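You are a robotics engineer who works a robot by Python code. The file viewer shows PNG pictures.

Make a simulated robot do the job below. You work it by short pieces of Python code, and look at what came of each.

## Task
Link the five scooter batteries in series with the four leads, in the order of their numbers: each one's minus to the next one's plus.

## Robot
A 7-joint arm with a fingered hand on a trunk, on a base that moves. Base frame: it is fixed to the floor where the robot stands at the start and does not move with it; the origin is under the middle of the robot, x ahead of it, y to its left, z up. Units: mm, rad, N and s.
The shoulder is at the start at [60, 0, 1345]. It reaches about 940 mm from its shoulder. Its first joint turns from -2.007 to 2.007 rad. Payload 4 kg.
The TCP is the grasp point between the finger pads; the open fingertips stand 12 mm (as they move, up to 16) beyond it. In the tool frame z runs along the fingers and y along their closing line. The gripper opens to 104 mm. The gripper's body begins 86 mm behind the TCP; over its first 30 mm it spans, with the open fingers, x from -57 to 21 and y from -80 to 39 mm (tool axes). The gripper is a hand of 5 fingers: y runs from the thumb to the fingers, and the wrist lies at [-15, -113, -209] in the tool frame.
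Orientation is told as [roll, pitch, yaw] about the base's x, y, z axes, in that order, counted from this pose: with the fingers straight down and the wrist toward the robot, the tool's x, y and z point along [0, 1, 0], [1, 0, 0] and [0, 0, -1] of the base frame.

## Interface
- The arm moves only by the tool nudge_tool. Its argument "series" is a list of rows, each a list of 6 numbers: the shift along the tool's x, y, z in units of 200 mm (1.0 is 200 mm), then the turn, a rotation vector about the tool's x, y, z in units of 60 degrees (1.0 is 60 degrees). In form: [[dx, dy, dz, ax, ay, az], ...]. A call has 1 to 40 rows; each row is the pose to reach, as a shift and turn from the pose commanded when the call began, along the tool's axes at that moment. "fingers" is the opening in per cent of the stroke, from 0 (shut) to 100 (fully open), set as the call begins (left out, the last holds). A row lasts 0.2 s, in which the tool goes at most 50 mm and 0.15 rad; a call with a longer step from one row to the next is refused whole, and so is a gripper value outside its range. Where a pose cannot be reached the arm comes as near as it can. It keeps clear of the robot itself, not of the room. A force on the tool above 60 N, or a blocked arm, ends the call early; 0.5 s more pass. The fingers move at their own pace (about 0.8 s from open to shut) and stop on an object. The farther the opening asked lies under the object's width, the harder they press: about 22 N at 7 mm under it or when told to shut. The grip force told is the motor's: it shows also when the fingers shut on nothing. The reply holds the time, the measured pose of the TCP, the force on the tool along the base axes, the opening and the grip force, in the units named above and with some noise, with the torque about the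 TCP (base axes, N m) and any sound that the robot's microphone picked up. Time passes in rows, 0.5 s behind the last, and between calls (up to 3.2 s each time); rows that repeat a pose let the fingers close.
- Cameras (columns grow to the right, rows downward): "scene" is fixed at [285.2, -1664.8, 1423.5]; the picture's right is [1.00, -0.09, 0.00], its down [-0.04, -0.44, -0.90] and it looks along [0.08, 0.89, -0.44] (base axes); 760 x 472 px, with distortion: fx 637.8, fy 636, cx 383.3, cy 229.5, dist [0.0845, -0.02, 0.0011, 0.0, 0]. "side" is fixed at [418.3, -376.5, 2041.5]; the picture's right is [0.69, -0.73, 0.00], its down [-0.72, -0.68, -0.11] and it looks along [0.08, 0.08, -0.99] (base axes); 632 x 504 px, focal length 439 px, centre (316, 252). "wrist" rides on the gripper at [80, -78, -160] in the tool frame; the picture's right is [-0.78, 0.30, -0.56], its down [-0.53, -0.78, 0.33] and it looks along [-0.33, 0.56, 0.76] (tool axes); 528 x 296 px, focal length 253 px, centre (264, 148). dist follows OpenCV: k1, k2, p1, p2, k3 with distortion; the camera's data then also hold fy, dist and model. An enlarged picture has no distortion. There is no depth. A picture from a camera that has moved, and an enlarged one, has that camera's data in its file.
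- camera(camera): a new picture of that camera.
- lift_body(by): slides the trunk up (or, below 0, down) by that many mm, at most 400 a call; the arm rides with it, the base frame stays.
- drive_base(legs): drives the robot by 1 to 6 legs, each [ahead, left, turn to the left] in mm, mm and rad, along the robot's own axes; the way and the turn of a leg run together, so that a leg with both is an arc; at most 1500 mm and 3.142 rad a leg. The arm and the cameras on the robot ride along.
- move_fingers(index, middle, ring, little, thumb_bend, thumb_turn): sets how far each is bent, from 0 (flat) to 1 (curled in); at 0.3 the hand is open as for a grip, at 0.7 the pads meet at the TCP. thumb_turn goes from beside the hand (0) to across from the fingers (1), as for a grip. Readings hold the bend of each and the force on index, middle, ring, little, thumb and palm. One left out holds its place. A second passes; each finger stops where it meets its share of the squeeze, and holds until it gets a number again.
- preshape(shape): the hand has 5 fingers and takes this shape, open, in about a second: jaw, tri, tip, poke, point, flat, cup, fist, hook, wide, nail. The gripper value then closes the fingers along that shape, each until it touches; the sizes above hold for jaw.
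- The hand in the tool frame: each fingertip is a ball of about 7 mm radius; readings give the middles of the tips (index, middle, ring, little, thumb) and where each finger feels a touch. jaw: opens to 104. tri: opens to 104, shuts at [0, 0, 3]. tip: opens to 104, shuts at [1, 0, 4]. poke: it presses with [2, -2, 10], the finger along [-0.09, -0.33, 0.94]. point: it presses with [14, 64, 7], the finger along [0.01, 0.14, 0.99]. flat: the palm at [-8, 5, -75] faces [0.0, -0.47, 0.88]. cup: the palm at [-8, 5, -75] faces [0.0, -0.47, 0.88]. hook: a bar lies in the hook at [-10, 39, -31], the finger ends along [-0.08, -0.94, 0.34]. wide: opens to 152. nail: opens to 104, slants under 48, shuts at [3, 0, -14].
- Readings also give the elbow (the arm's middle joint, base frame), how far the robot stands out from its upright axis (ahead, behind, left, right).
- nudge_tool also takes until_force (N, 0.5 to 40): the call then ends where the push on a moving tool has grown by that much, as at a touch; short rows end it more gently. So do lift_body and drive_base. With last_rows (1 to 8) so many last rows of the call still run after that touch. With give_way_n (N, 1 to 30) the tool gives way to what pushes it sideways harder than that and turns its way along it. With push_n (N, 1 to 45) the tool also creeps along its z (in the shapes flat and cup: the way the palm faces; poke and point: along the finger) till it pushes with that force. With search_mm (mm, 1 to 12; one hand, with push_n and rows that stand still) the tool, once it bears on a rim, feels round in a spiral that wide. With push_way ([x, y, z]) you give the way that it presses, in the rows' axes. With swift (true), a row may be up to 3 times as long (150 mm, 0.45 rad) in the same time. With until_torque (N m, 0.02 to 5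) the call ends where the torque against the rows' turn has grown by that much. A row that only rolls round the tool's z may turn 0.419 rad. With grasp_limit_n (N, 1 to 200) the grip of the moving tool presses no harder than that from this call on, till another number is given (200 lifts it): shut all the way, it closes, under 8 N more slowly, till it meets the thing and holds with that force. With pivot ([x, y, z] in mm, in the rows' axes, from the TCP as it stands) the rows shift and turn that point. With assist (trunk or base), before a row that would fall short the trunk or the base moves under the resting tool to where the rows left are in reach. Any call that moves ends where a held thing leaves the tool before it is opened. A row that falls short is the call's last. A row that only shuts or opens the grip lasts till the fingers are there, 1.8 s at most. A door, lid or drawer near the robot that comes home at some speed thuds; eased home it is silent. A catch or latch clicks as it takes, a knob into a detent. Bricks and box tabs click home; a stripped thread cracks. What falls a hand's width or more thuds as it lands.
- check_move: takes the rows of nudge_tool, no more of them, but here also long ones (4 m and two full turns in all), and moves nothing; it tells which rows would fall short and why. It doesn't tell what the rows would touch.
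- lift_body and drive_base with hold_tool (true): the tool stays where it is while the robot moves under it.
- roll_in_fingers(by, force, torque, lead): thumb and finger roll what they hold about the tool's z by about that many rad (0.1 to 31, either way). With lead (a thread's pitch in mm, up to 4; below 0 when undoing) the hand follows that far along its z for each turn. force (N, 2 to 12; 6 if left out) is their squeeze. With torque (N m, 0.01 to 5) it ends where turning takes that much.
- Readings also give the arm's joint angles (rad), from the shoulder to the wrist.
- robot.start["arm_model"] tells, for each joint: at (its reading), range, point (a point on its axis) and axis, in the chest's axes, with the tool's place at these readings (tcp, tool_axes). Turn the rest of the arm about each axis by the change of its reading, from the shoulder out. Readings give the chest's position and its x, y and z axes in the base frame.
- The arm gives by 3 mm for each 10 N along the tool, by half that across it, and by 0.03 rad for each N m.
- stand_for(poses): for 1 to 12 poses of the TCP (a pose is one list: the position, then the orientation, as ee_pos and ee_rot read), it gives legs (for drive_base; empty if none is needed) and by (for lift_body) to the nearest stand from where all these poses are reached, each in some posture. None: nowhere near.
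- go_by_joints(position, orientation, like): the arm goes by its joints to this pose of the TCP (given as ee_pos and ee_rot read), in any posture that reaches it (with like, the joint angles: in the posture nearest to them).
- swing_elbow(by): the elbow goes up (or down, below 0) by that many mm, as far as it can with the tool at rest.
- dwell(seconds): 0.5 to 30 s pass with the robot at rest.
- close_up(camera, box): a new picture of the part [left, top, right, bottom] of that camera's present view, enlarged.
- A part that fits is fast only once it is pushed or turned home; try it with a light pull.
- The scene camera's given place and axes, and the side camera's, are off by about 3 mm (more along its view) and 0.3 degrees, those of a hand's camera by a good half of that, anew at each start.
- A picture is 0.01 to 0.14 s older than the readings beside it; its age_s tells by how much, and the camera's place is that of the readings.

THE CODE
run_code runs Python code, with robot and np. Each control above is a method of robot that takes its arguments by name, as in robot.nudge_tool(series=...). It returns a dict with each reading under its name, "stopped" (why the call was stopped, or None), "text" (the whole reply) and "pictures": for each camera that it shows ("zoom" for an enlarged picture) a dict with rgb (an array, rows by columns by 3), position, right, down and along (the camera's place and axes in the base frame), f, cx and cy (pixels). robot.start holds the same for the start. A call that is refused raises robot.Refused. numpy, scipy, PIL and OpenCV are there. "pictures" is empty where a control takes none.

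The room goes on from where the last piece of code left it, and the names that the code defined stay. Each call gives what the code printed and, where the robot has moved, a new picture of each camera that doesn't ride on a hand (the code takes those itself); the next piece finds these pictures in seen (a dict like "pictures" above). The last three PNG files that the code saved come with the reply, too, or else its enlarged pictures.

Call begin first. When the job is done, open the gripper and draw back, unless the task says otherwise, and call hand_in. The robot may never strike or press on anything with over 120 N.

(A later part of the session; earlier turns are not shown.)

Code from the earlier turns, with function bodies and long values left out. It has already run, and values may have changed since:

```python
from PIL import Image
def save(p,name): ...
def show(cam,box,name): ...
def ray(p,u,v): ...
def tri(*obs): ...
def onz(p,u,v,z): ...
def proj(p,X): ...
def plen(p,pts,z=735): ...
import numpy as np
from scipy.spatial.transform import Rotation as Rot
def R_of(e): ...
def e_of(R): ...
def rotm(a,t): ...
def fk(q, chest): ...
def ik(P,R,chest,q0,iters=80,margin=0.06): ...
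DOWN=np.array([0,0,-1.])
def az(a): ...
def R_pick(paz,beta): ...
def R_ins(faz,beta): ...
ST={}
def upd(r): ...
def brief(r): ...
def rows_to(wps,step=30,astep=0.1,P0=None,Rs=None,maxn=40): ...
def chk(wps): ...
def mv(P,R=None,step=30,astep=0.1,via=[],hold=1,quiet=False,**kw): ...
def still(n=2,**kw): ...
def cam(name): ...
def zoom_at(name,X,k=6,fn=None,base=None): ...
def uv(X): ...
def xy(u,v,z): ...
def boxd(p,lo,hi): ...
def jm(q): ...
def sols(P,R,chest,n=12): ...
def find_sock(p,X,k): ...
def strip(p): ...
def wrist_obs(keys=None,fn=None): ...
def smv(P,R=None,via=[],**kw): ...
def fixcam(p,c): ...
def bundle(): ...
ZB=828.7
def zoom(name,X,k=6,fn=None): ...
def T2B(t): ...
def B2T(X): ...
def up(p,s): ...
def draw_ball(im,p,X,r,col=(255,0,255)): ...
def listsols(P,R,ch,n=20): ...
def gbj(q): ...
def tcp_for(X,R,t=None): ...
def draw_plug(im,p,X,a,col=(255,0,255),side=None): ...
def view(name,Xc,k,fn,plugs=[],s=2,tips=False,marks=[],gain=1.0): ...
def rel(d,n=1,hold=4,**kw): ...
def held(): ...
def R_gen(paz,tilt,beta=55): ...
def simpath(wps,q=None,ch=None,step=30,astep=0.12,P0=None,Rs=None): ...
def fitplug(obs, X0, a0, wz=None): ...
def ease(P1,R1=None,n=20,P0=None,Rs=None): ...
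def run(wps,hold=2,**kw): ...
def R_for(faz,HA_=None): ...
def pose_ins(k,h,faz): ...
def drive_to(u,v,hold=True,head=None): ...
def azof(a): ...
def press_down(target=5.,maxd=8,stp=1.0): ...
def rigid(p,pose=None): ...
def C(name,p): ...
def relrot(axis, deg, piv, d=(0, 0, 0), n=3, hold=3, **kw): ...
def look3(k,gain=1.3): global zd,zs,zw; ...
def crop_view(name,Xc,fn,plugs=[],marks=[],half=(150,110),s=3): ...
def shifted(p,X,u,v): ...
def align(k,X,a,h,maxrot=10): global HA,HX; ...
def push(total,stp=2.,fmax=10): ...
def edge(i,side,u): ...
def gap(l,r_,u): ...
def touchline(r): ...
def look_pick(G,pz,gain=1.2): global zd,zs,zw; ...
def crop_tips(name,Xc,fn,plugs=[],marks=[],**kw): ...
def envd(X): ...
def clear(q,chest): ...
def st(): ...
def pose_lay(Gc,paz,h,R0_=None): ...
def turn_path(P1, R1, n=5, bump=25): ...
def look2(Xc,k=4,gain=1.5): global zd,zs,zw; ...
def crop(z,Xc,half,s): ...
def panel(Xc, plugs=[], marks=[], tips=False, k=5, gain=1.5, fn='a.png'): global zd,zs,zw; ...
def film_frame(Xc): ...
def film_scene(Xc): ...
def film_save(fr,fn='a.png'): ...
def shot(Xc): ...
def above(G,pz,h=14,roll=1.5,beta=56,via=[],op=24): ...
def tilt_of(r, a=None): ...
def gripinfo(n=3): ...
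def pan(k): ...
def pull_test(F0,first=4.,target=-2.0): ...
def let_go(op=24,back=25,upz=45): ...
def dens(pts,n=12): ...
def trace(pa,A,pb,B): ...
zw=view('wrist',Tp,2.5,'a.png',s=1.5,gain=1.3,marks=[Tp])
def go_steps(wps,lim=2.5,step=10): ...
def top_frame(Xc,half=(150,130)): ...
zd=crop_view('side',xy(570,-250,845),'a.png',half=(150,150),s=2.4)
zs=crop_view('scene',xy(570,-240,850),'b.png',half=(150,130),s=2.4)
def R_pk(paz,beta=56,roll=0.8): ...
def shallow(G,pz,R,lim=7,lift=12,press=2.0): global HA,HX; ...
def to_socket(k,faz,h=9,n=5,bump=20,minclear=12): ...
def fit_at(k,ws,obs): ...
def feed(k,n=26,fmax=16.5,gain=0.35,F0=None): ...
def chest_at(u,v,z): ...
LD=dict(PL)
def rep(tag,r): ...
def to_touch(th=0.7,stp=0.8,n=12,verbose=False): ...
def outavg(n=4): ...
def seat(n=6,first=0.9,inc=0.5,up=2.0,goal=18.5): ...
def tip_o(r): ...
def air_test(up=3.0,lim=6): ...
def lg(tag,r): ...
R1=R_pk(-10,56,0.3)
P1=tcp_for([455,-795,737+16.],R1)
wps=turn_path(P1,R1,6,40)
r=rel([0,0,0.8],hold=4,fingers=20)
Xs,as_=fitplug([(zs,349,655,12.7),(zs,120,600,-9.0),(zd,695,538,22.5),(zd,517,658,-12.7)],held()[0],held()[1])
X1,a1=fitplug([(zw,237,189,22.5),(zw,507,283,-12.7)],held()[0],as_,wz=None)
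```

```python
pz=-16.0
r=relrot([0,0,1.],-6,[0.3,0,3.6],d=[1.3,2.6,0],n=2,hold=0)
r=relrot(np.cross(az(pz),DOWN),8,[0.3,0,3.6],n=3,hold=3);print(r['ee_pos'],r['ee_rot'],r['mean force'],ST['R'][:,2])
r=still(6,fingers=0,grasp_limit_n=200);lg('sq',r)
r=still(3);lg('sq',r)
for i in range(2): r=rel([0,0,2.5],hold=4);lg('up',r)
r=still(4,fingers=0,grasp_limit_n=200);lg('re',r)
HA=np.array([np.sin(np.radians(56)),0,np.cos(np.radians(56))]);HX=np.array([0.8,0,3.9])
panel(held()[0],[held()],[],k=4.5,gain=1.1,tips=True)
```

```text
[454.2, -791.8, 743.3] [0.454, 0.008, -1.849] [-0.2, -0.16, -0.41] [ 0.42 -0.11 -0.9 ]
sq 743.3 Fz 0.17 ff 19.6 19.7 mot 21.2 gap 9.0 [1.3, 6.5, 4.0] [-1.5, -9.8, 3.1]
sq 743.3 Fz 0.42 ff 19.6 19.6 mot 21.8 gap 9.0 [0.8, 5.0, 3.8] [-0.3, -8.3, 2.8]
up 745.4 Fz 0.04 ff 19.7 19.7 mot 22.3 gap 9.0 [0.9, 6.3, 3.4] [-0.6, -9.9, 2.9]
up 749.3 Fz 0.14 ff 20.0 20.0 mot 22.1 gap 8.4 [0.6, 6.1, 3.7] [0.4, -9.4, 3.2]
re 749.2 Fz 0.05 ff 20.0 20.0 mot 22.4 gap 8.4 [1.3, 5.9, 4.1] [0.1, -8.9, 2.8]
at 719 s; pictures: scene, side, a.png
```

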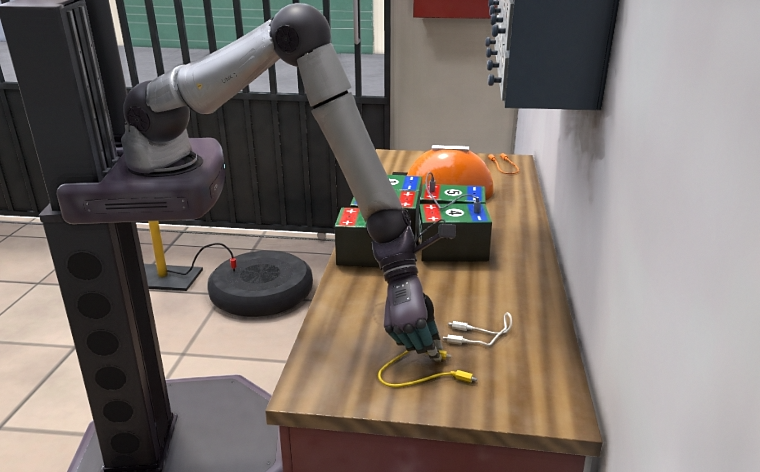

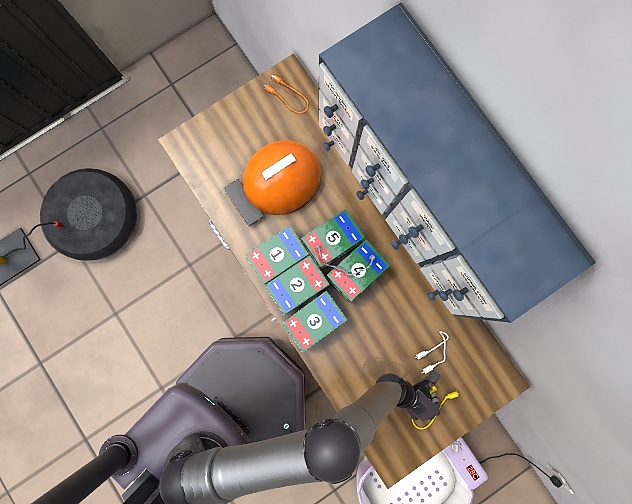

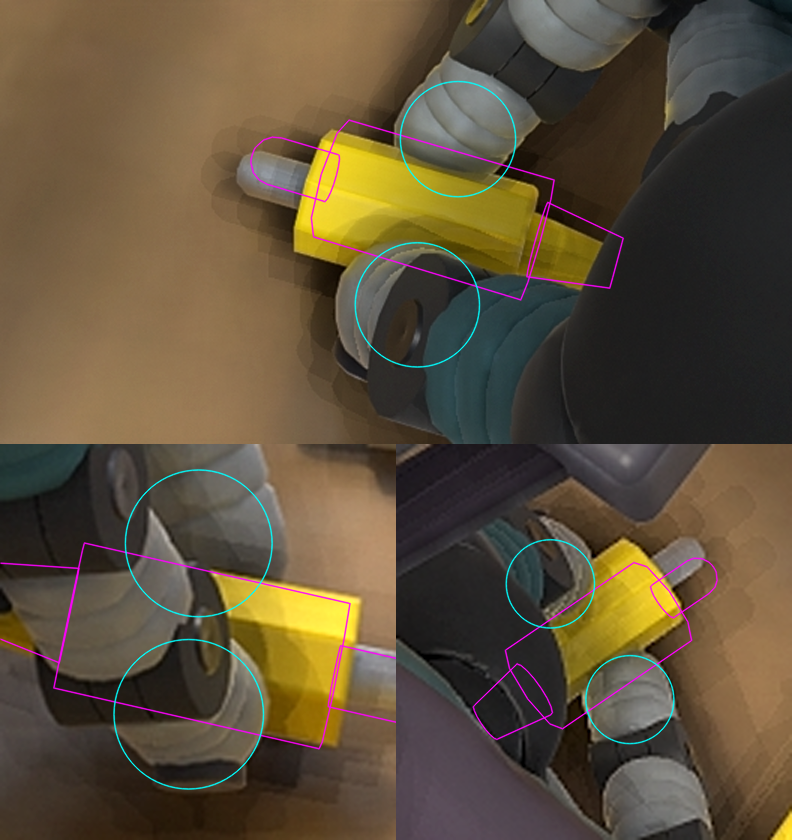

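```python
HX=np.array([0.8,-1.2,3.9])+HA*1.0
Rf=R_for(10)
P0=ST['P'].copy();R0=ST['R'].copy()
w1=[(P0+[-15,-15,120],R0),(np.array([400,-760,1040.]),R0)]
q=simpath(w1)
Pt=xy(470,-520,1110)
STs=dict(ST);ST['P']=w1[-1][0]
w2=turn_path(Pt,Rf,8,0);ST.update(STs)
q=simpath(w2,q=q,P0=w1[-1][0],Rs=R0)
q=simpath([(xy(430,-150,1110),Rf),(xy(430,-150,1060),Rf),(xy(500,-260,930),Rf),pose_ins('4+',-10,10)],q=q,P0=Pt,Rs=Rf)
```

```text
[ 440. -806.  869.] True [ 0.53  0.8   0.    1.68  1.69 -0.52 -0.39] cl 102
[ 400. -760. 1040.] True [ 0.62  0.34  0.18  1.81  2.1  -0.72 -0.88] cl 149
[ 393. -741. 1049.] True [ 0.53  0.45  0.2   1.58  2.3  -1.21 -0.86] cl 119
[ 386. -722. 1058.] True [ 0.49  0.6   0.19  1.3   2.48 -1.61 -0.81] cl 73
[ 380. -704. 1066.] True [ 0.52  0.72  0.17  1.05  2.69 -1.93 -0.7 ] cl 62
[ 373. -685. 1075.] False [ 0.82  0.73  0.55  1.14  2.8  -1.95 -0.35] cl 74
[ 366. -666. 1084.] False [ 1.21  0.94  1.2   1.2   2.8  -1.95  0.19] cl 132
[ 359. -647. 1092.] False [ 1.37  1.18  1.59  1.2   2.8  -1.92  0.61] cl 192
[ 353. -628. 1101.] True [ 1.63  1.29  1.78  1.51  2.8  -1.54  0.82] cl 222
[ 346. -610. 1110.] True [ 1.89  1.32  1.86  1.85  2.79 -1.08  0.93] cl 257
[ 387. -240. 1110.] True [ 1.23  0.63  1.78  2.18  2.8  -0.1   1.62] cl 246
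[ 387. -240. 1060.] True [1.09 0.65 1.58 2.25 2.76 0.06 1.58] cl 252
[ 432. -362.  930.] True [ 1.21  1.23  1.29  2.16  2.41 -0.06  1.25] cl 114
[ 505. -396.  846.] True [ 1.14  1.58  1.25  1.85  2.3  -0.24  1.06] cl 51
at 719 s; pictures: none, as the robot has not moved
```

```python
def turn_wps(Pa,Ra,Pb,Rb,dy=None,n=6,bump=0):
    y0=azof(Ra[:,1]);y1=azof(Rb[:,1]);d0=(y1-y0+180)%360-180
    if dy is not None and np.sign(dy)!=np.sign(d0) and abs(d0)>60: d0+=360*np.sign(dy)
    R1b=rotm([0,0,1.],-np.radians(d0))@Rb;rv=Rot.from_matrix(Ra.T@R1b).as_rotvec()
    return [(Pa+(Pb-Pa)*s+np.array([0,0,bump])*np.sin(np.pi*s),rotm([0,0,1.],np.radians(d0*s))@Ra@Rot.from_rotvec(rv*s).as_matrix()) for s in np.linspace(0,1,n+1)[1:]]
q=simpath(w1)
Pm=xy(520,-600,1080);Rm=R_for(-60)
w2=turn_wps(w1[-1][0],R0,Pm,Rm,+1,6)
q=simpath(w2,q=q,P0=w1[-1][0],Rs=R0)
w3=turn_wps(Pm,Rm,Pt,Rf,+1,4)
q=simpath(w3,q=q,P0=Pm,Rs=Rm)
q=simpath([(xy(430,-150,1110),Rf),(xy(430,-150,1060),Rf),(xy(500,-260,930),Rf),pose_ins('4+',-10,10)],q=q,P0=Pt,Rs=Rf)
r=smv(*w1[-1],via=w1[:-1],step=18,hold=3);lg('up',r)
view('scene',ST['P']+[0,0,-150],2.2,'a.png',s=1.2);
```

```text
[ 440. -806.  869.] True [ 0.53  0.8   0.    1.68  1.69 -0.52 -0.39] cl 102
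[ 400. -760. 1040.] True [ 0.62  0.34  0.18  1.81  2.1  -0.72 -0.88] cl 149
[ 396. -750. 1047.] True [ 0.78  0.32  0.31  1.76  2.31 -0.68 -1.57] cl 140
[ 392. -739. 1053.] True [ 0.87  0.32  0.42  1.72  2.37 -0.7  -2.09] cl 129
[ 389. -729. 1060.] True [ 0.9   0.3   0.5   1.76  2.32 -0.65 -2.48] cl 130
[ 385. -719. 1067.] True [ 0.94  0.22  0.54  1.89  2.21 -0.48 -2.78] cl 159
[ 381. -709. 1073.] True [ 0.97  0.11  0.5   2.06  1.92 -0.14 -2.88] cl 195
[ 377. -698. 1080.] True [ 1.89  0.21  1.34  2.21 -0.63 -0.22 -0.86] cl 216
[ 369. -676. 1088.] True [ 1.89  0.12  1.15  2.18 -1.57 -0.59 -0.12] cl 249
[ 362. -654. 1095.] True [ 1.89  0.2   1.08  2.1  -1.9  -0.86 -0.05] cl 268
[ 354. -632. 1102.] True [ 1.85  0.32  1.05  1.98 -2.17 -1.07 -0.02] cl 279
[ 346. -610. 1110.] True [ 1.75  0.44  1.04  1.85 -2.38 -1.28 -0.01] cl 277
[ 387. -240. 1110.] True [ 1.35 -0.25  1.42  2.18 -1.45 -0.88  0.04] cl 246
[ 387. -240. 1060.] True [ 1.77 -0.25  1.88  2.24 -1.28 -0.87 -0.2 ] cl 252
[ 432. -362.  930.] False [ 1.89 -0.25  1.8   2.39 -1.32 -0.86 -0.36] cl 229
[ 505. -396.  846.] False [ 1.89 -0.25  1.84  2.46 -1.09 -0.73 -0.57] cl 212
pos [400.5, -761.6, 1040.4] rot [0.454, 0.008, -1.849] F [-0.13, 0.04, -0.03] gap 10.0 ff 10.3 stop None
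   | touch: [[0.8, 6.6, 5.1], -, -, -, [1.0, -8.9, 3.4]]
up 1040.4 Fz -0.03 ff 8.7 9.0 mot 10.3 gap 10.0 [0.8, 6.6, 5.1] [1.0, -8.9, 3.4]
at 724 s; pictures: scene, side, a.png
```

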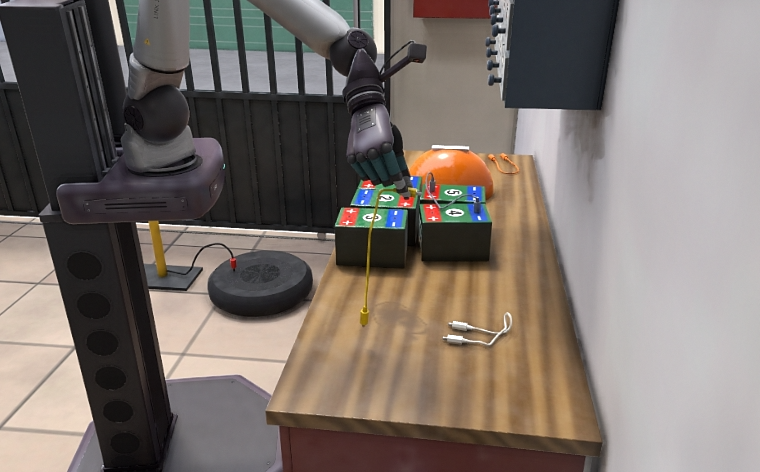

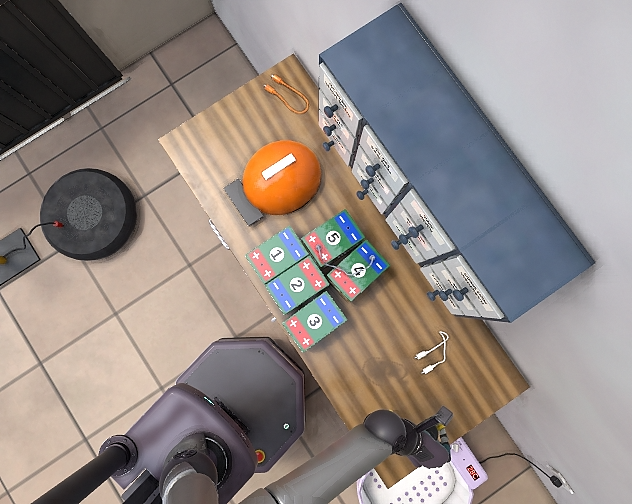

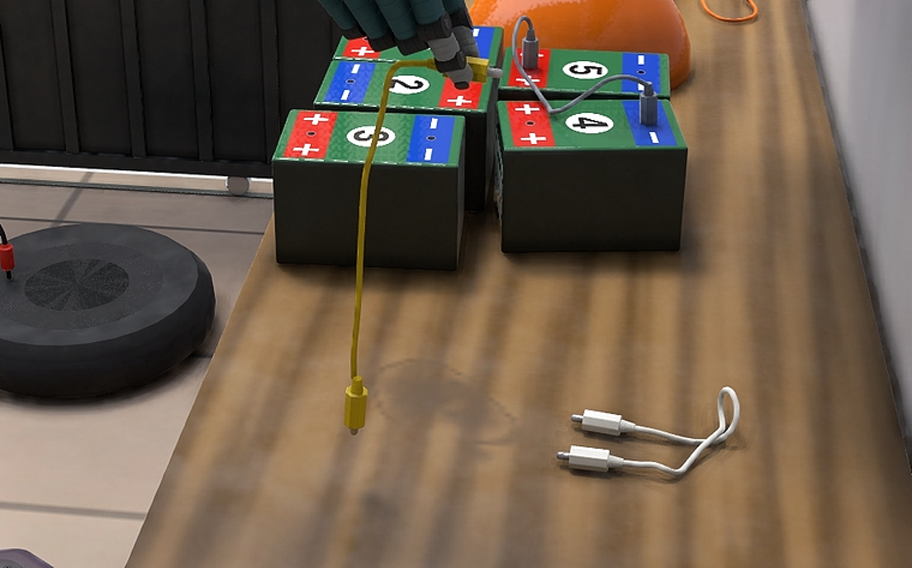

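```python
r=still(3,fingers=0,grasp_limit_n=200);lg('re',r)
panel(held()[0],[held()],[],k=4.5,gain=1.1,tips=True)
```

```text
re 1040.3 Fz 0.25 ff 7.8 8.3 mot 10.2 gap 10.1 [2.1, 7.3, 5.4] [1.1, -8.1, 3.6]
at 729 s; pictures: scene, side, a.png
```

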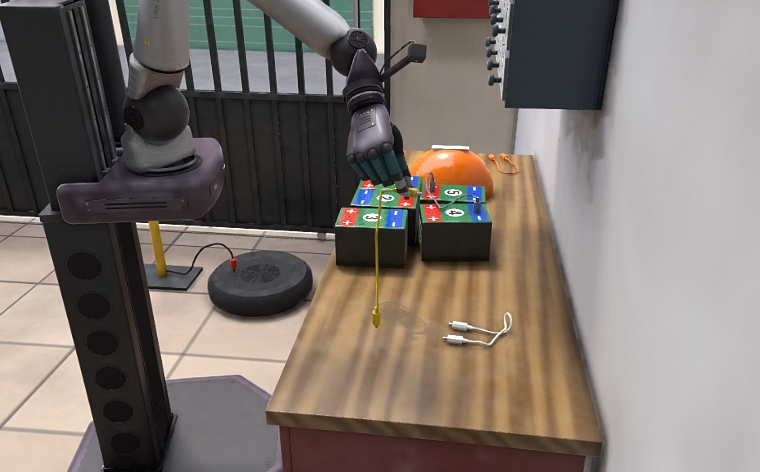

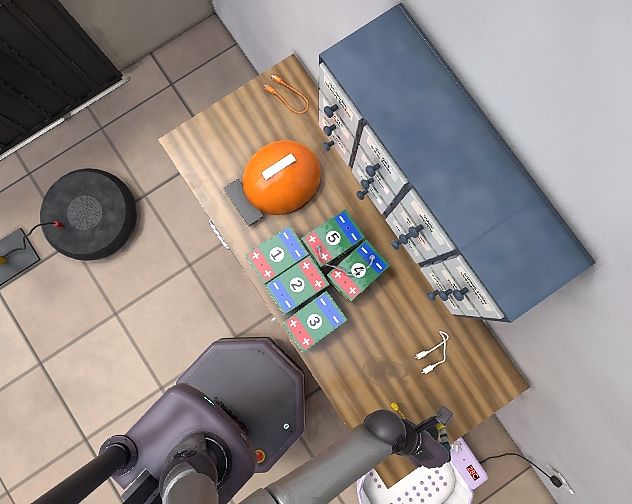

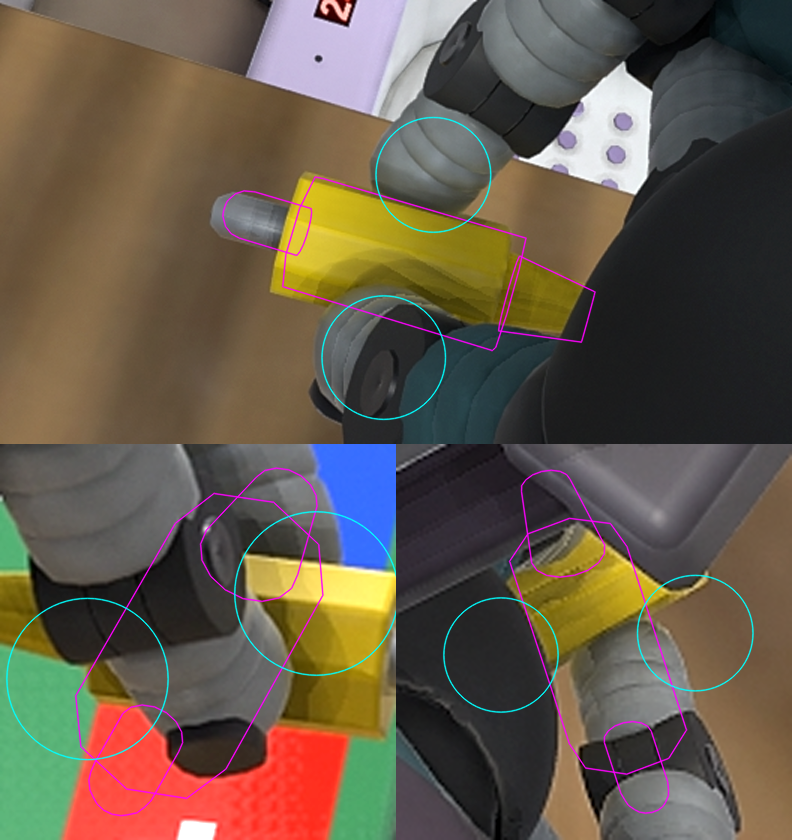

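```python
R0=np.array([[0,1.,0],[1,0,0],[0,0,-1]])
upd(ST['r']);print(ST['R'][:,2])
assert abs(ST['R'][2,2]+0.9)<0.02
Ra=R_pk(5,56,0)
Pa=np.array([494.,-745,772])
r=smv(Pa,Ra,via=[(np.array([420,-760,990.]),ST['R'].copy()),(np.array([480,-748,850.]),Ra)],step=26,hold=2,fingers=0,grasp_limit_n=5);lg('dn',r)
panel(held()[0]+[0,0,-15],[held(),LD['w2']],[],k=4,gain=1.1,tips=True)
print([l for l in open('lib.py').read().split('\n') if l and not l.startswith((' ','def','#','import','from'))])
```

```text
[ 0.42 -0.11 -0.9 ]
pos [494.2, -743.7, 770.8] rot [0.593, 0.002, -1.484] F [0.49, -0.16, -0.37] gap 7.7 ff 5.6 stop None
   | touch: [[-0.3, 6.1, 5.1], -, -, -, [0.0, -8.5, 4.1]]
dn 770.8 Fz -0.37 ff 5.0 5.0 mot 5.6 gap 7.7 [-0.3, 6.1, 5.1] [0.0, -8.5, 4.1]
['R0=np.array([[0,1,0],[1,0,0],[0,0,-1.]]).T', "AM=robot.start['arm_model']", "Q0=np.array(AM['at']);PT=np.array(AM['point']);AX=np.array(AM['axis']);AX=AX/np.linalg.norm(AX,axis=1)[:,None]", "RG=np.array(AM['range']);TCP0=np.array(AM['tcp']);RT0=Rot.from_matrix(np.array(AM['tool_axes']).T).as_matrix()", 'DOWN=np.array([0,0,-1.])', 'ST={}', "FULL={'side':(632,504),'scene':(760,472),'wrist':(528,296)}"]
at 735 s; pictures: scene, side, a.png
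```

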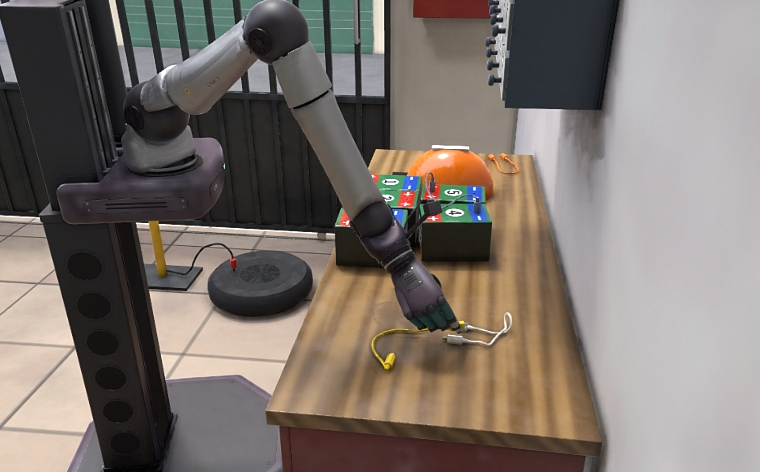

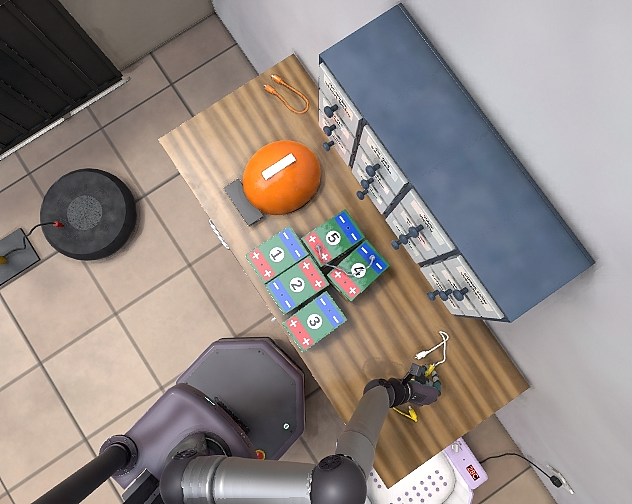

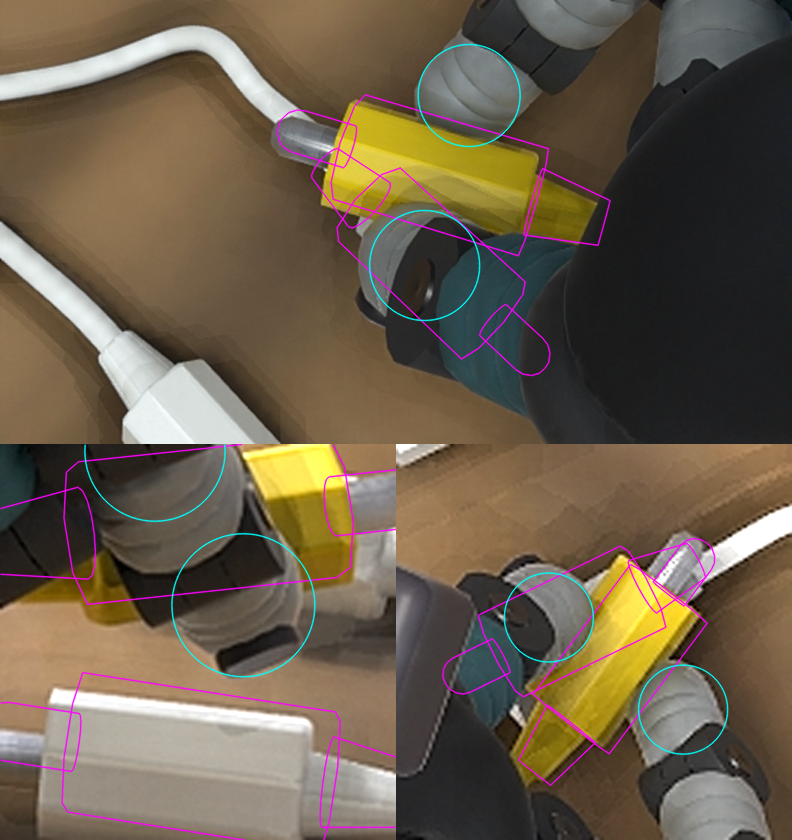

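```python
r=rel([-1.3,-3.3,-9],n=3,hold=2,fingers=0,grasp_limit_n=3);lg('dn',r)
r=to_touch(th=0.6,stp=0.6);lg('contact',r)
tot=0
for i in range(8):
    r=rel([0,0,-0.45],hold=4);tot+=0.45;F=r['mean force'][2];N=(r['finger forces'][0]+r['finger forces'][4])/2
    print('%.2f'%tot,r['ee_pos'][2],'F',F,'N',N,'ratio %.2f'%(F/N),r['finger_force'],tip_o(r))
    if i>=3 and F/N<1.2: break
panel(held()[0]+[0,0,-5],[held()],[],k=4.5,gain=1.1,tips=True)
```

```text
dn 761.1 Fz -0.37 ff 3.2 3.5 mot 3.3 gap 8.5 [0.1, 5.6, 4.7] [0.2, -9.0, 3.6]
contact 756.1 Fz 1.13 ff 3.7 3.7 mot 3.0 gap 9.5 [-0.4, 6.3, 5.0] [-0.6, -8.6, 4.0]
0.45 756.1 F 1.74 N 3.7 ratio 0.47 2.6 (3.6, 14.5)
0.90 756.3 F 3.69 N 4.15 ratio 0.89 2.3 (3.6, 16.3)
1.35 756.3 F 3.37 N 4.15 ratio 0.81 3.4 (3.9, 15.2)
1.80 755.7 F 4.12 N 4.35 ratio 0.95 2.3 (3.2, 15.3)
at 749 s; pictures: scene, side, a.png
```

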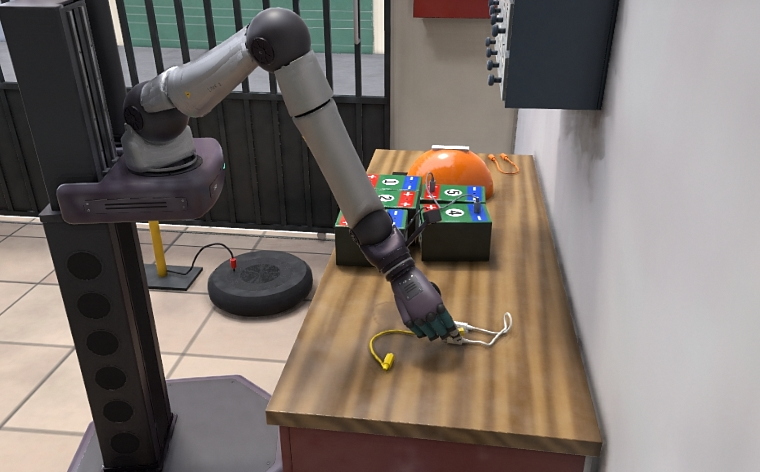

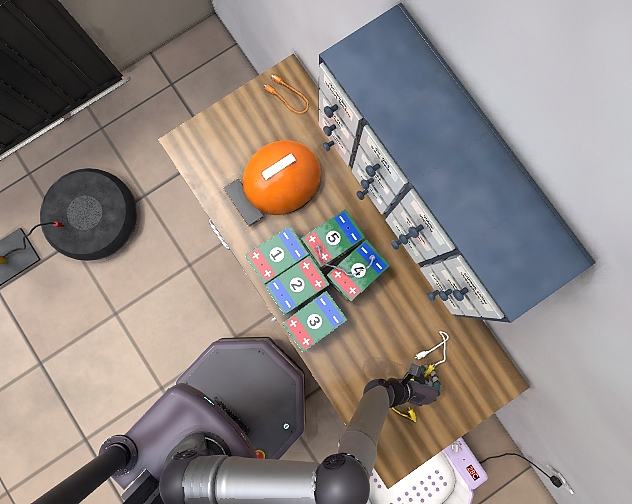

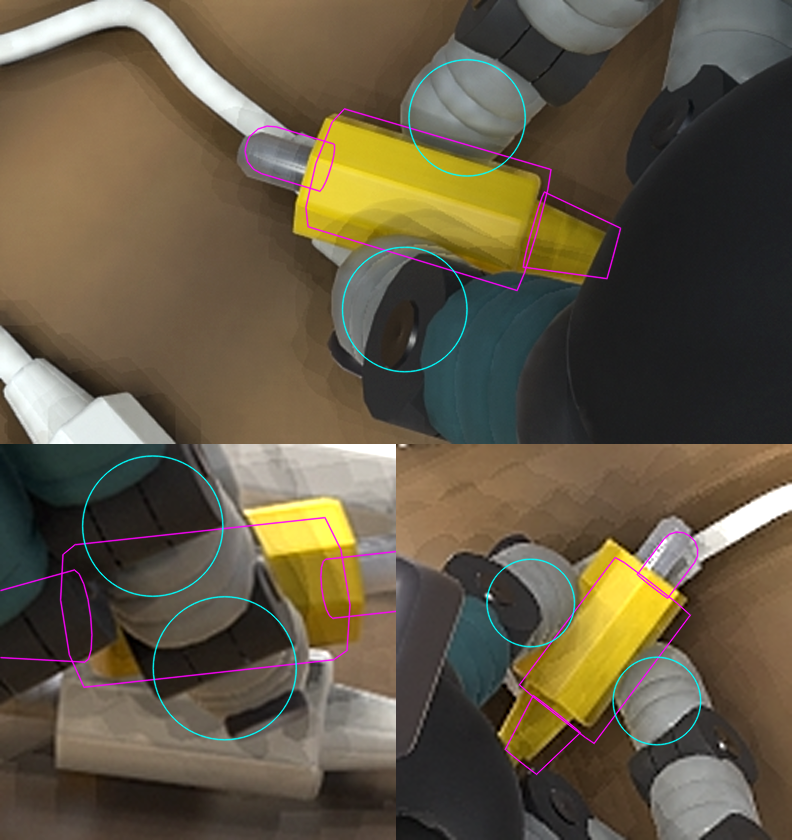

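```python
r=rel([0,0,5],n=2,hold=3);lg('up',r)
for i in range(6):
    r=still(6,fingers=0,grasp_limit_n=200);lg('sq',r)
panel(held()[0]+[0,0,-5],[held()],[],k=4.5,gain=1.1,tips=True)
```

```text
up 759.5 Fz 0.12 ff 3.3 3.7 mot 3.4 gap 9.6 [0.9, 6.5, 5.6] [0.0, -8.6, 4.0]
sq 759.7 Fz -0.16 ff 9.9 9.9 mot 9.7 gap 7.6 [0.4, 7.2, 4.8] [-1.3, -8.0, 4.3]
sq 759.7 Fz -0.27 ff 9.2 9.1 mot 9.6 gap 7.6 [0.8, 5.8, 5.7] [-0.9, -8.0, 3.3]
sq 759.7 Fz -0.29 ff 9.4 9.2 mot 10.2 gap 7.9 [1.5, 5.3, 4.9] [0.2, -8.6, 4.2]
sq 759.7 Fz 0.05 ff 9.2 9.2 mot 9.6 gap 7.9 [0.7, 5.5, 5.0] [0.4, -8.9, 3.8]
sq 759.7 Fz -0.18 ff 9.3 9.5 mot 9.7 gap 7.8 [0.7, 5.6, 4.8] [-0.9, -8.5, 3.3]
sq 759.7 Fz -0.26 ff 9.3 9.5 mot 10.0 gap 7.8 [0.4, 5.9, 4.5] [-1.6, -7.8, 4.1]
at 758 s; pictures: scene, side, a.png
```

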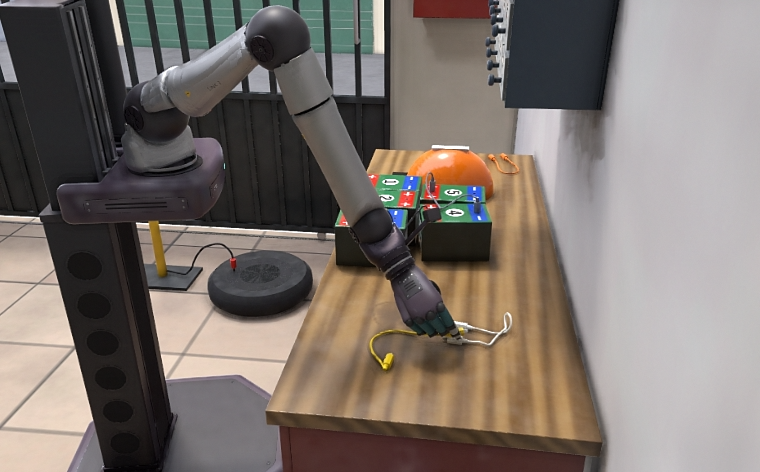

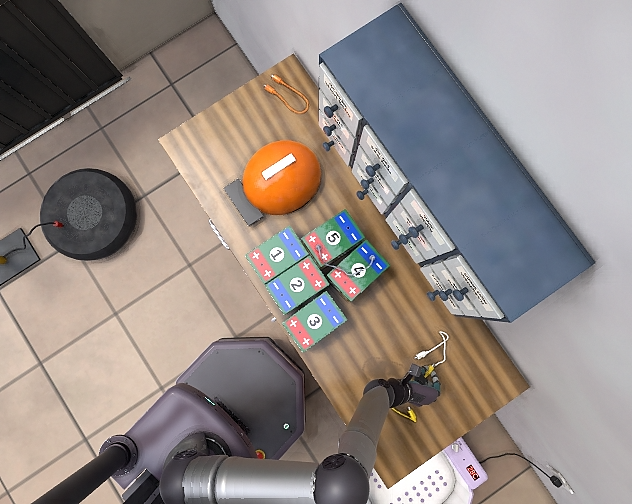

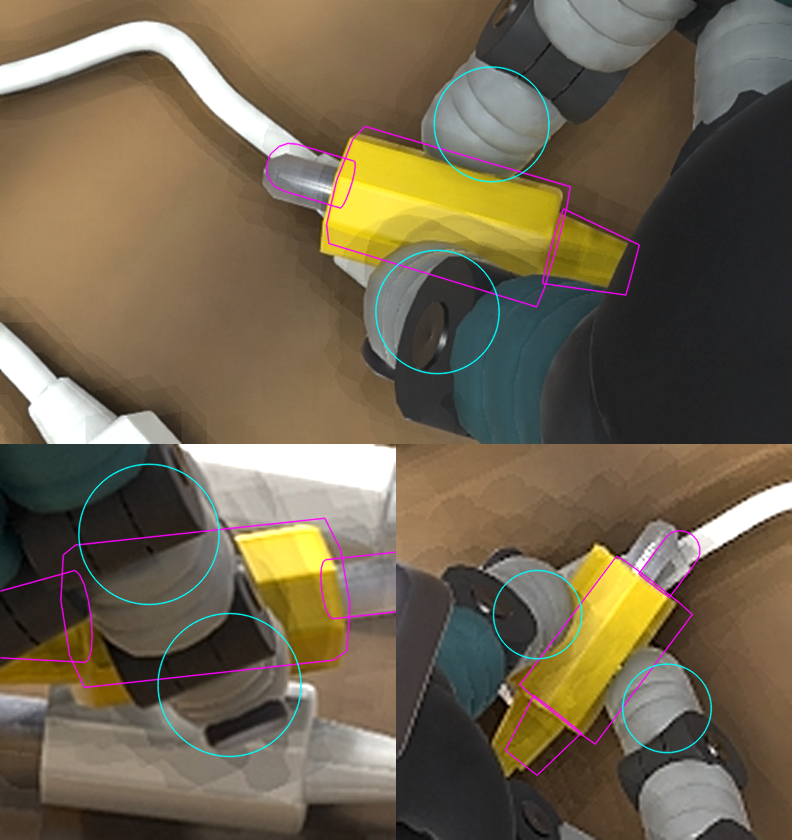

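```python
HA=np.array([np.sin(np.radians(61)),0,np.cos(np.radians(61))])
Rm=R_for(-60);Rf=R_for(10)
Pa_=ST['P']+[-15,-5,35];Ra_=ST['R'].copy()
q=simpath([(Pa_,Ra_)])
Pm=np.array([430,-760,840.])
wA=turn_wps(Pa_,Ra_,Pm,Rm,+1,6,10);q=simpath(wA,q=q,P0=Pa_,Rs=Ra_)
Pt=xy(480,-560,1105)
wB=turn_wps(Pm,Rm,Pt,Rf,+1,4);q=simpath(wB,q=q,P0=Pm,Rs=Rm)
q=simpath([(xy(440,-150,1105),Rf),(xy(440,-150,1060),Rf),(xy(500,-260,930),Rf),pose_ins('4+',-10,10)],q=q,P0=Pt,Rs=Rf)
```

```text
[ 478. -753.  795.] True [ 0.67  0.98  0.19  1.75  0.64 -0.54  0.34] cl 95
[ 470. -754.  807.] True [ 0.55  0.9  -0.02  1.69  0.65 -0.19  0.02] cl 121
[ 462. -755.  818.] True [ 0.4   0.88 -0.22  1.64  0.52  0.   -0.18] cl 149
[ 454. -756.  827.] True [ 0.33  0.86 -0.27  1.67  0.33 -0.02 -0.37] cl 164
[ 446. -758.  834.] True [ 0.3   0.84 -0.27  1.78  0.12 -0.23 -0.56] cl 146
[ 438. -759.  837.] True [ 0.32  0.86 -0.28  1.91 -0.12 -0.59 -0.72] cl 137
[ 430. -760.  840.] True [ 0.39  0.96 -0.33  1.99 -0.38 -1.05 -0.89] cl 98
[ 409. -733.  906.] True [ 0.48  0.76 -0.41  2.07 -0.9  -1.14 -0.76] cl 120
[ 388. -705.  972.] True [ 0.53  0.6  -0.49  2.04 -1.37 -1.27 -0.6 ] cl 187
[ 368. -678. 1039.] True [ 0.56  0.48 -0.53  1.93 -1.72 -1.49 -0.47] cl 254
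[ 347. -651. 1105.] True [ 0.58  0.42 -0.53  1.77 -1.94 -1.75 -0.39] cl 295
[ 397. -242. 1105.] True [-0.17  0.01  0.03  2.21 -1.36 -0.65 -0.25] cl 245
[ 397. -242. 1060.] True [-0.17  0.12  0.03  2.26 -1.17 -0.7  -0.5 ] cl 234
[ 432. -362.  930.] True [ 0.08  0.6  -0.14  2.19 -1.24 -1.1  -0.85] cl 99
[ 505. -396.  845.] True [ 0.14  0.94 -0.14  1.87 -1.24 -1.15 -0.86] cl 44
at 758 s; pictures: none, as the robot has not moved
```

```python
r=smv(*wA[-1],via=[(Pa_,Ra_)]+wA[:-1],astep=0.135,hold=0,fingers=0,grasp_limit_n=8);lg('turned',r)
r=smv(*wB[-1],via=wB[:-1],step=25,astep=0.1,hold=3);lg('up',r);st()
view('wrist',held()[0],4.5,'a.png',[held()],s=1.5,gain=1.2)
zs=view('scene',ST['P']+[0,0,-120],2.2,'b.png',s=1.2)
zd=view('side',ST['P']+[0,0,-120],3,'c.png',s=1.2)
```

```text
pos [428.7, -759.4, 839.4] rot [-1.069, 0.0, 0.525] F [0.1, -0.6, -0.9] gap 9.1 ff 3.8 stop None
   | touch: [[-0.3, 6.1, 5.2], -, -, -, [-1.2, -7.8, 4.6]]
turned 839.4 Fz 0 ff 4.1 3.9 mot 3.8 gap 9.1 [-0.3, 6.1, 5.2] [-1.2, -7.8, 4.6]
pos [348.3, -650.1, 1103.5] rot [-1.063, 0.003, 1.746] F [-0.25, -0.04, -0.2] gap 8.5 ff 3.6 stop None
   | touch: [[1.0, 5.5, 5.3], -, -, -, [-0.1, -8.4, 5.0]]
up 1103.5 Fz -0.2 ff 3.5 3.4 mot 3.6 gap 8.5 [1.0, 5.5, 5.3] [-0.1, -8.4, 5.0]
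q [ 0.57  0.42 -0.53  1.77 -1.94 -1.75 -0.39] chest [ -96.4 -440.8 1083.7    0. ] clear 297
at 770 s; pictures: scene, side, a.png, b.png, c.png
```

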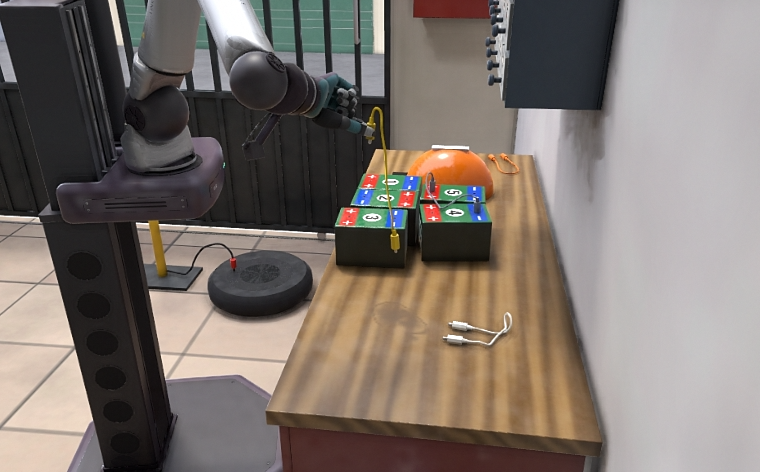

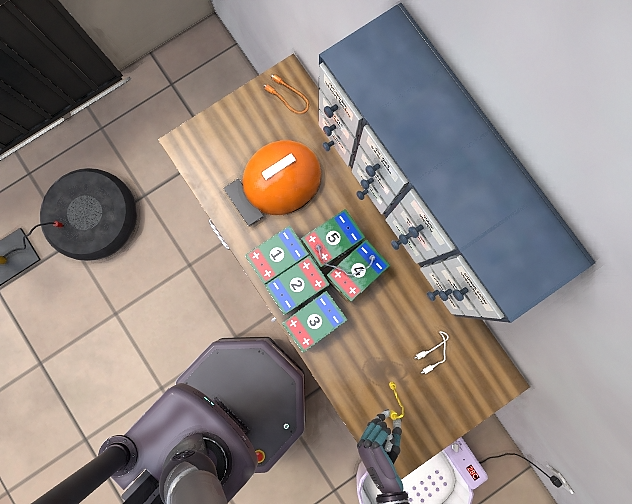

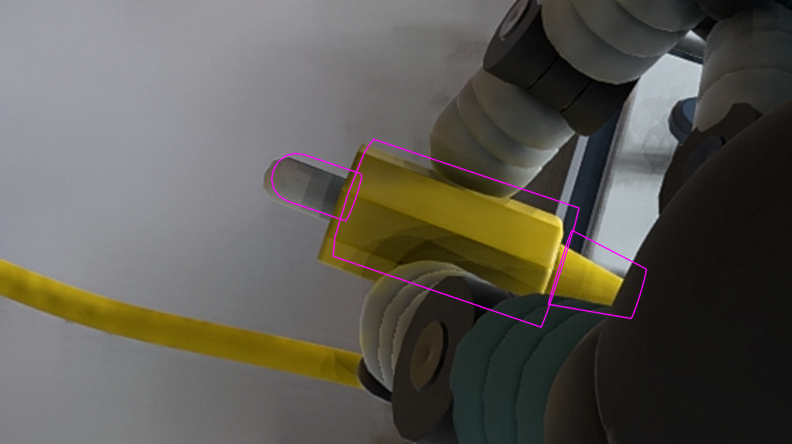

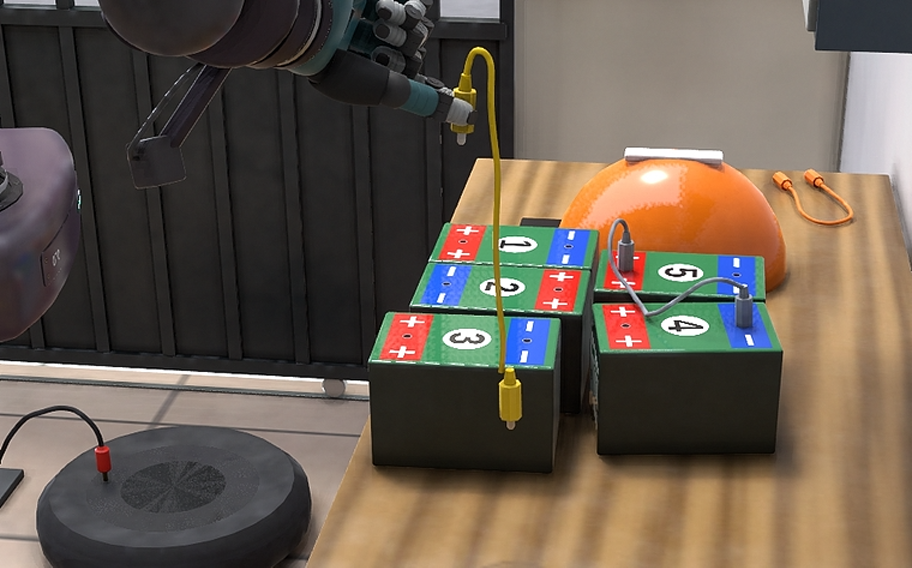

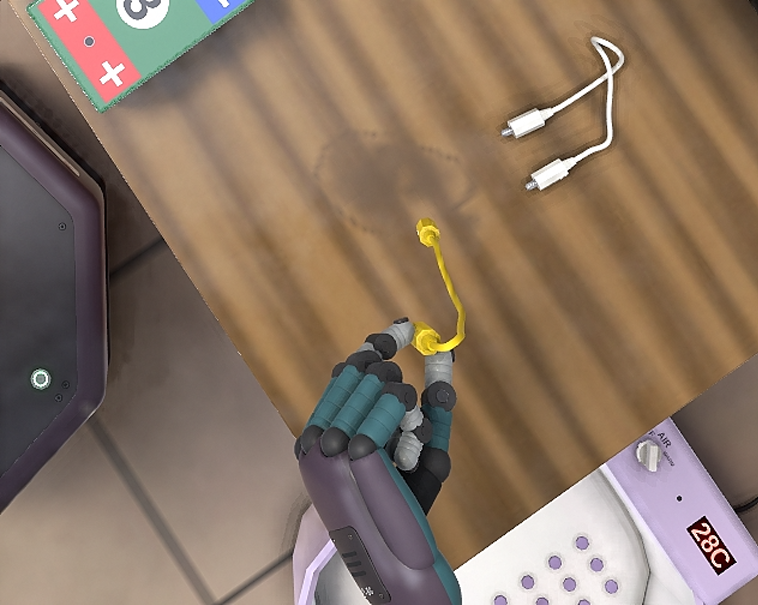

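```python
crop_view('scene',held()[0],'a.png',[held()],half=(110,100),s=3)
Bc=tri([(zs,509,368),(zd,430,237)]) if True else None
print(Bc)
Bc=Bc[0] if isinstance(Bc,tuple) else Bc
dB=Bc-[0,0,44]-ST['P'];print('tip of free plug from TCP',dB)
Pn=xy(468,-170,ZB+20)-dB;print(uv(Pn))
assert 1050<Pn[2]<1120
P_=ST['P'].copy();Rn=ST['R'].copy();P2=Pn.copy();P2[2]=max(P_[2],Pn[2])
s_=0.5-0.5*np.cos(np.linspace(0,np.pi,23))[1:]
wps=[(P_+(P2-P_)*s,Rn) for s in s_]+[(Pn,Rn)]
r=smv(*wps[-1],via=wps[:-1],step=35,hold=3);lg('there',r);st()
zs=view('scene',xy(468,-200,880),3.5,'b.png',s=1.2)
zd=view('side',xy(468,-200,ZB),4,'c.png',s=1.2)
```

```text
Traceback (most recent call last):
  File "code154", line 2, in <module>
    Bc=tri([(zs,509,368),(zd,430,237)]) if True else None
       ~~~^^^^^^^^^^^^^^^^^^^^^^^^^^^^^
  File "code4", line 12, in tri
    for p,u,v in obs:
        ^^^^^
ValueError: not enough values to unpack (expected 3, got 2)
at 773 s; pictures: a.png
```

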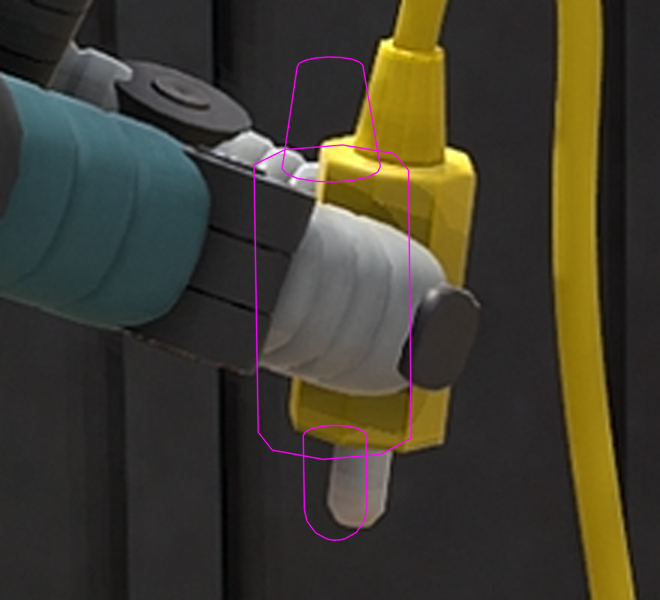

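```python
Rn=ST['R'].copy()
Pl=np.array([420,-740,800.])
wps=turn_wps(ST['P'].copy(),Rn,Pl,Rm,-1,10)
r=smv(*wps[-1],via=wps[:-1],step=40,astep=0.135,hold=0,fingers=0,grasp_limit_n=4);lg('low',r)
Ra=R_pk(5,62,0);Pa=np.array([493.,-747,775])
wps=turn_wps(ST['P'].copy(),ST['R'].copy(),Pa,Ra,-1,6,15)
r=smv(*wps[-1],via=wps[:-1],astep=0.135,hold=2);lg('anvil',r);st()
panel(held()[0]+[0,0,-15],[held(),LD['w2']],[],k=4,gain=1.1,tips=True)
```

```text
pos [418.7, -739.8, 801.2] rot [-1.06, -0.006, 0.519] F [-0.9, 0.8, -0.2] gap 5.6 ff 3.0 stop None
   | touch: [[0.4, 5.4, 7.8], -, -, -, [-0.3, -7.4, 5.6]]
low 801.2 Fz 0 ff 3.1 3.1 mot 3.0 gap 5.6 [0.4, 5.4, 7.8] [-0.3, -7.4, 5.6]
pos [423.1, -739.5, 802.5] rot [-0.977, -0.009, 0.426] F [-0.7, -0.8, 0.1] gap 0.0 ff 3.0 stop stopped in row 3: the held thing left the tool; the commanded pose is now the measured one
Traceback (most recent call last):
  File "code155", line 7, in <module>
    r=smv(*wps[-1],via=wps[:-1],astep=0.135,hold=2);lg('anvil',r);st()
                                                    ~~^^^^^^^^^^^
  File "code139", line 1, in lg
    def lg(tag,r): print(tag,r['ee_pos'][2],'Fz',r.get('mean force',[0,0,0])[2],'ff',r['finger forces'][0],r['finger forces'][4],'mot',r['finger_force'],'gap',r['finger_gap'],r['touch'][0],r['touch'][4])
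                                                                                                                                                                               ~^^^^^^^^^
KeyError: 'touch'
at 780 s; pictures: scene, side
```

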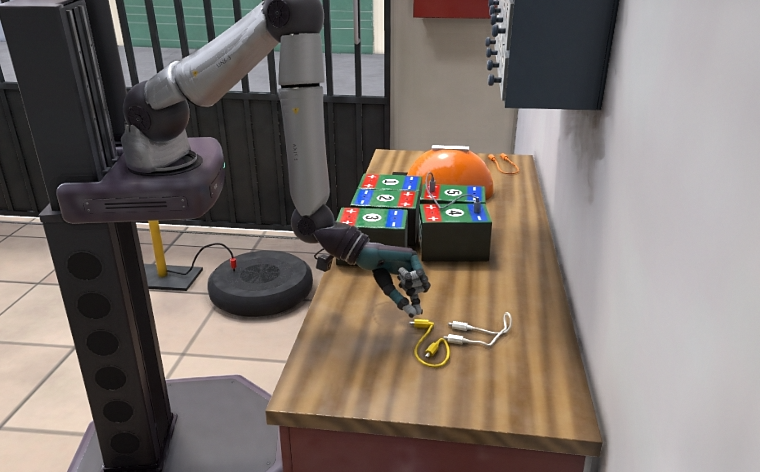

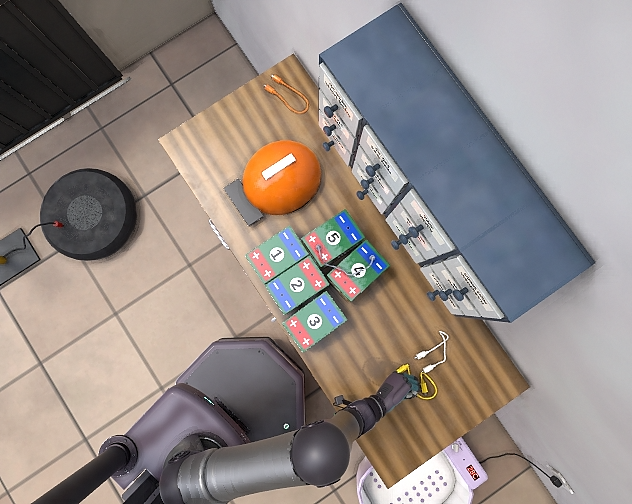

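```python
def lg(tag,r):
    t=r.get('touch') or [None]*5
    print(tag,r['ee_pos'][2],'Fz',r.get('mean force',[0,0,0])[2],'ff',r['finger forces'][0],r['finger forces'][4],'mot',r['finger_force'],'gap',r['finger_gap'],t[0],t[4],*[l for l in r['text'].split('\n') if 'heard' in l],r['stopped'] or '')
print(ST['r']['text'][:200])
r=rel([0,0,40],n=3,hold=0,fingers=24,grasp_limit_n=200)
Ra=R_pk(-78+360,56,0)
Ra=R_pk(-70,56,0);Pa=np.array([400.,-800,860])
wps=turn_wps(ST['P'].copy(),ST['R'].copy(),Pa,Ra,-1,8,0);simpath(wps)
r=smv(*wps[-1],via=wps[:-1],astep=0.135,hold=1)
r=upd(robot.preshape(shape='nail'));print(r['fingertips'],r['bend'],r['finger_gap'])
ims=[]
for op in (40,24,12,0):
    r=still(5,fingers=op);print(op,r['finger_gap'],r['fingertips'][0],r['fingertips'][4],r['bend'])
    z=crop(zoom('scene',ST['P']+[0,0,15],6),ST['P']+[0,0,15],(130,130),1.5);ims.append(np.clip(np.asarray(z['rgb'])*1.3,0,255).astype(np.uint8))
Image.fromarray(np.vstack([np.hstack(ims[:2]),np.hstack(ims[2:])])).save('a.png')
```

```text
clock: 780.4
ee_pos: [423.1, -739.5, 802.5]
ee_rot: [-0.977, -0.009, 0.426]
contact_force: [-0.7, -0.8, 0.1]
torque: [-0.02, 0.0, -0.01]
finger_gap: 0.0
finger_force: 3.0
shape: tip
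bend: [0.68, 0.93,
[ 420. -746.  844.] True [ 0.26  0.82 -0.26  1.97  0.23 -0.56 -0.89] cl 117
[ 417. -754.  846.] True [ 0.03  0.86 -0.51  1.83  0.82 -0.22 -0.93] cl 116
[ 414. -762.  848.] True [-0.29  1.2  -1.1   1.71  1.2   0.34 -0.57] cl 137
[ 412. -769.  851.] True [-0.3   1.34 -1.27  1.63  1.16  0.61 -0.03] cl 138
[ 409. -777.  853.] True [-0.3   1.42 -1.36  1.61  1.16  0.75  0.45] cl 134
[ 406. -785.  855.] True [-0.32  1.52 -1.45  1.6   1.15  0.87  0.95] cl 140
[ 403. -792.  858.] True [-0.34  1.65 -1.55  1.54  1.1   1.01  1.5 ] cl 130
[ 400. -800.  860.] True [-0.31  1.77 -1.65  1.38  1.01  1.24  2.05] cl 104
pos [398.2, -801.5, 860.4] rot [0.599, 0.001, -2.801] F [-0.5, -0.2, -1.1] gap 24.2 ff 0.1 stop None
[[-0.1, 57.8, 3.1], [-9.3, -3.2, -46.7], [-24.1, -7.2, -56.3], [-35.1, -7.9, -61.9], [0.3, -59.3, 2.0]] [0.31, 0.93, 0.95, 0.96, 0.34, 0.98] 91.9
40 41.2 [1.0, 28.6, -13.6] [1.1, -29.7, -14.9] [0.64, 0.93, 0.95, 0.96, 0.42, 1.0]
24 25.4 [2.2, 19.4, -14.2] [2.0, -20.5, -15.4] [0.71, 0.93, 0.95, 0.96, 0.5, 1.0]
12 12.5 [3.1, 13.4, -14.5] [1.9, -14.2, -14.8] [0.73, 0.93, 0.95, 0.96, 0.5, 1.0]
0 0.0 [5.2, 3.2, -14.9] [1.8, -6.4, -16.4] [0.77, 1.0, 1.0, 1.0, 0.51, 1.0]
at 798 s; pictures: scene, side, a.png
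```

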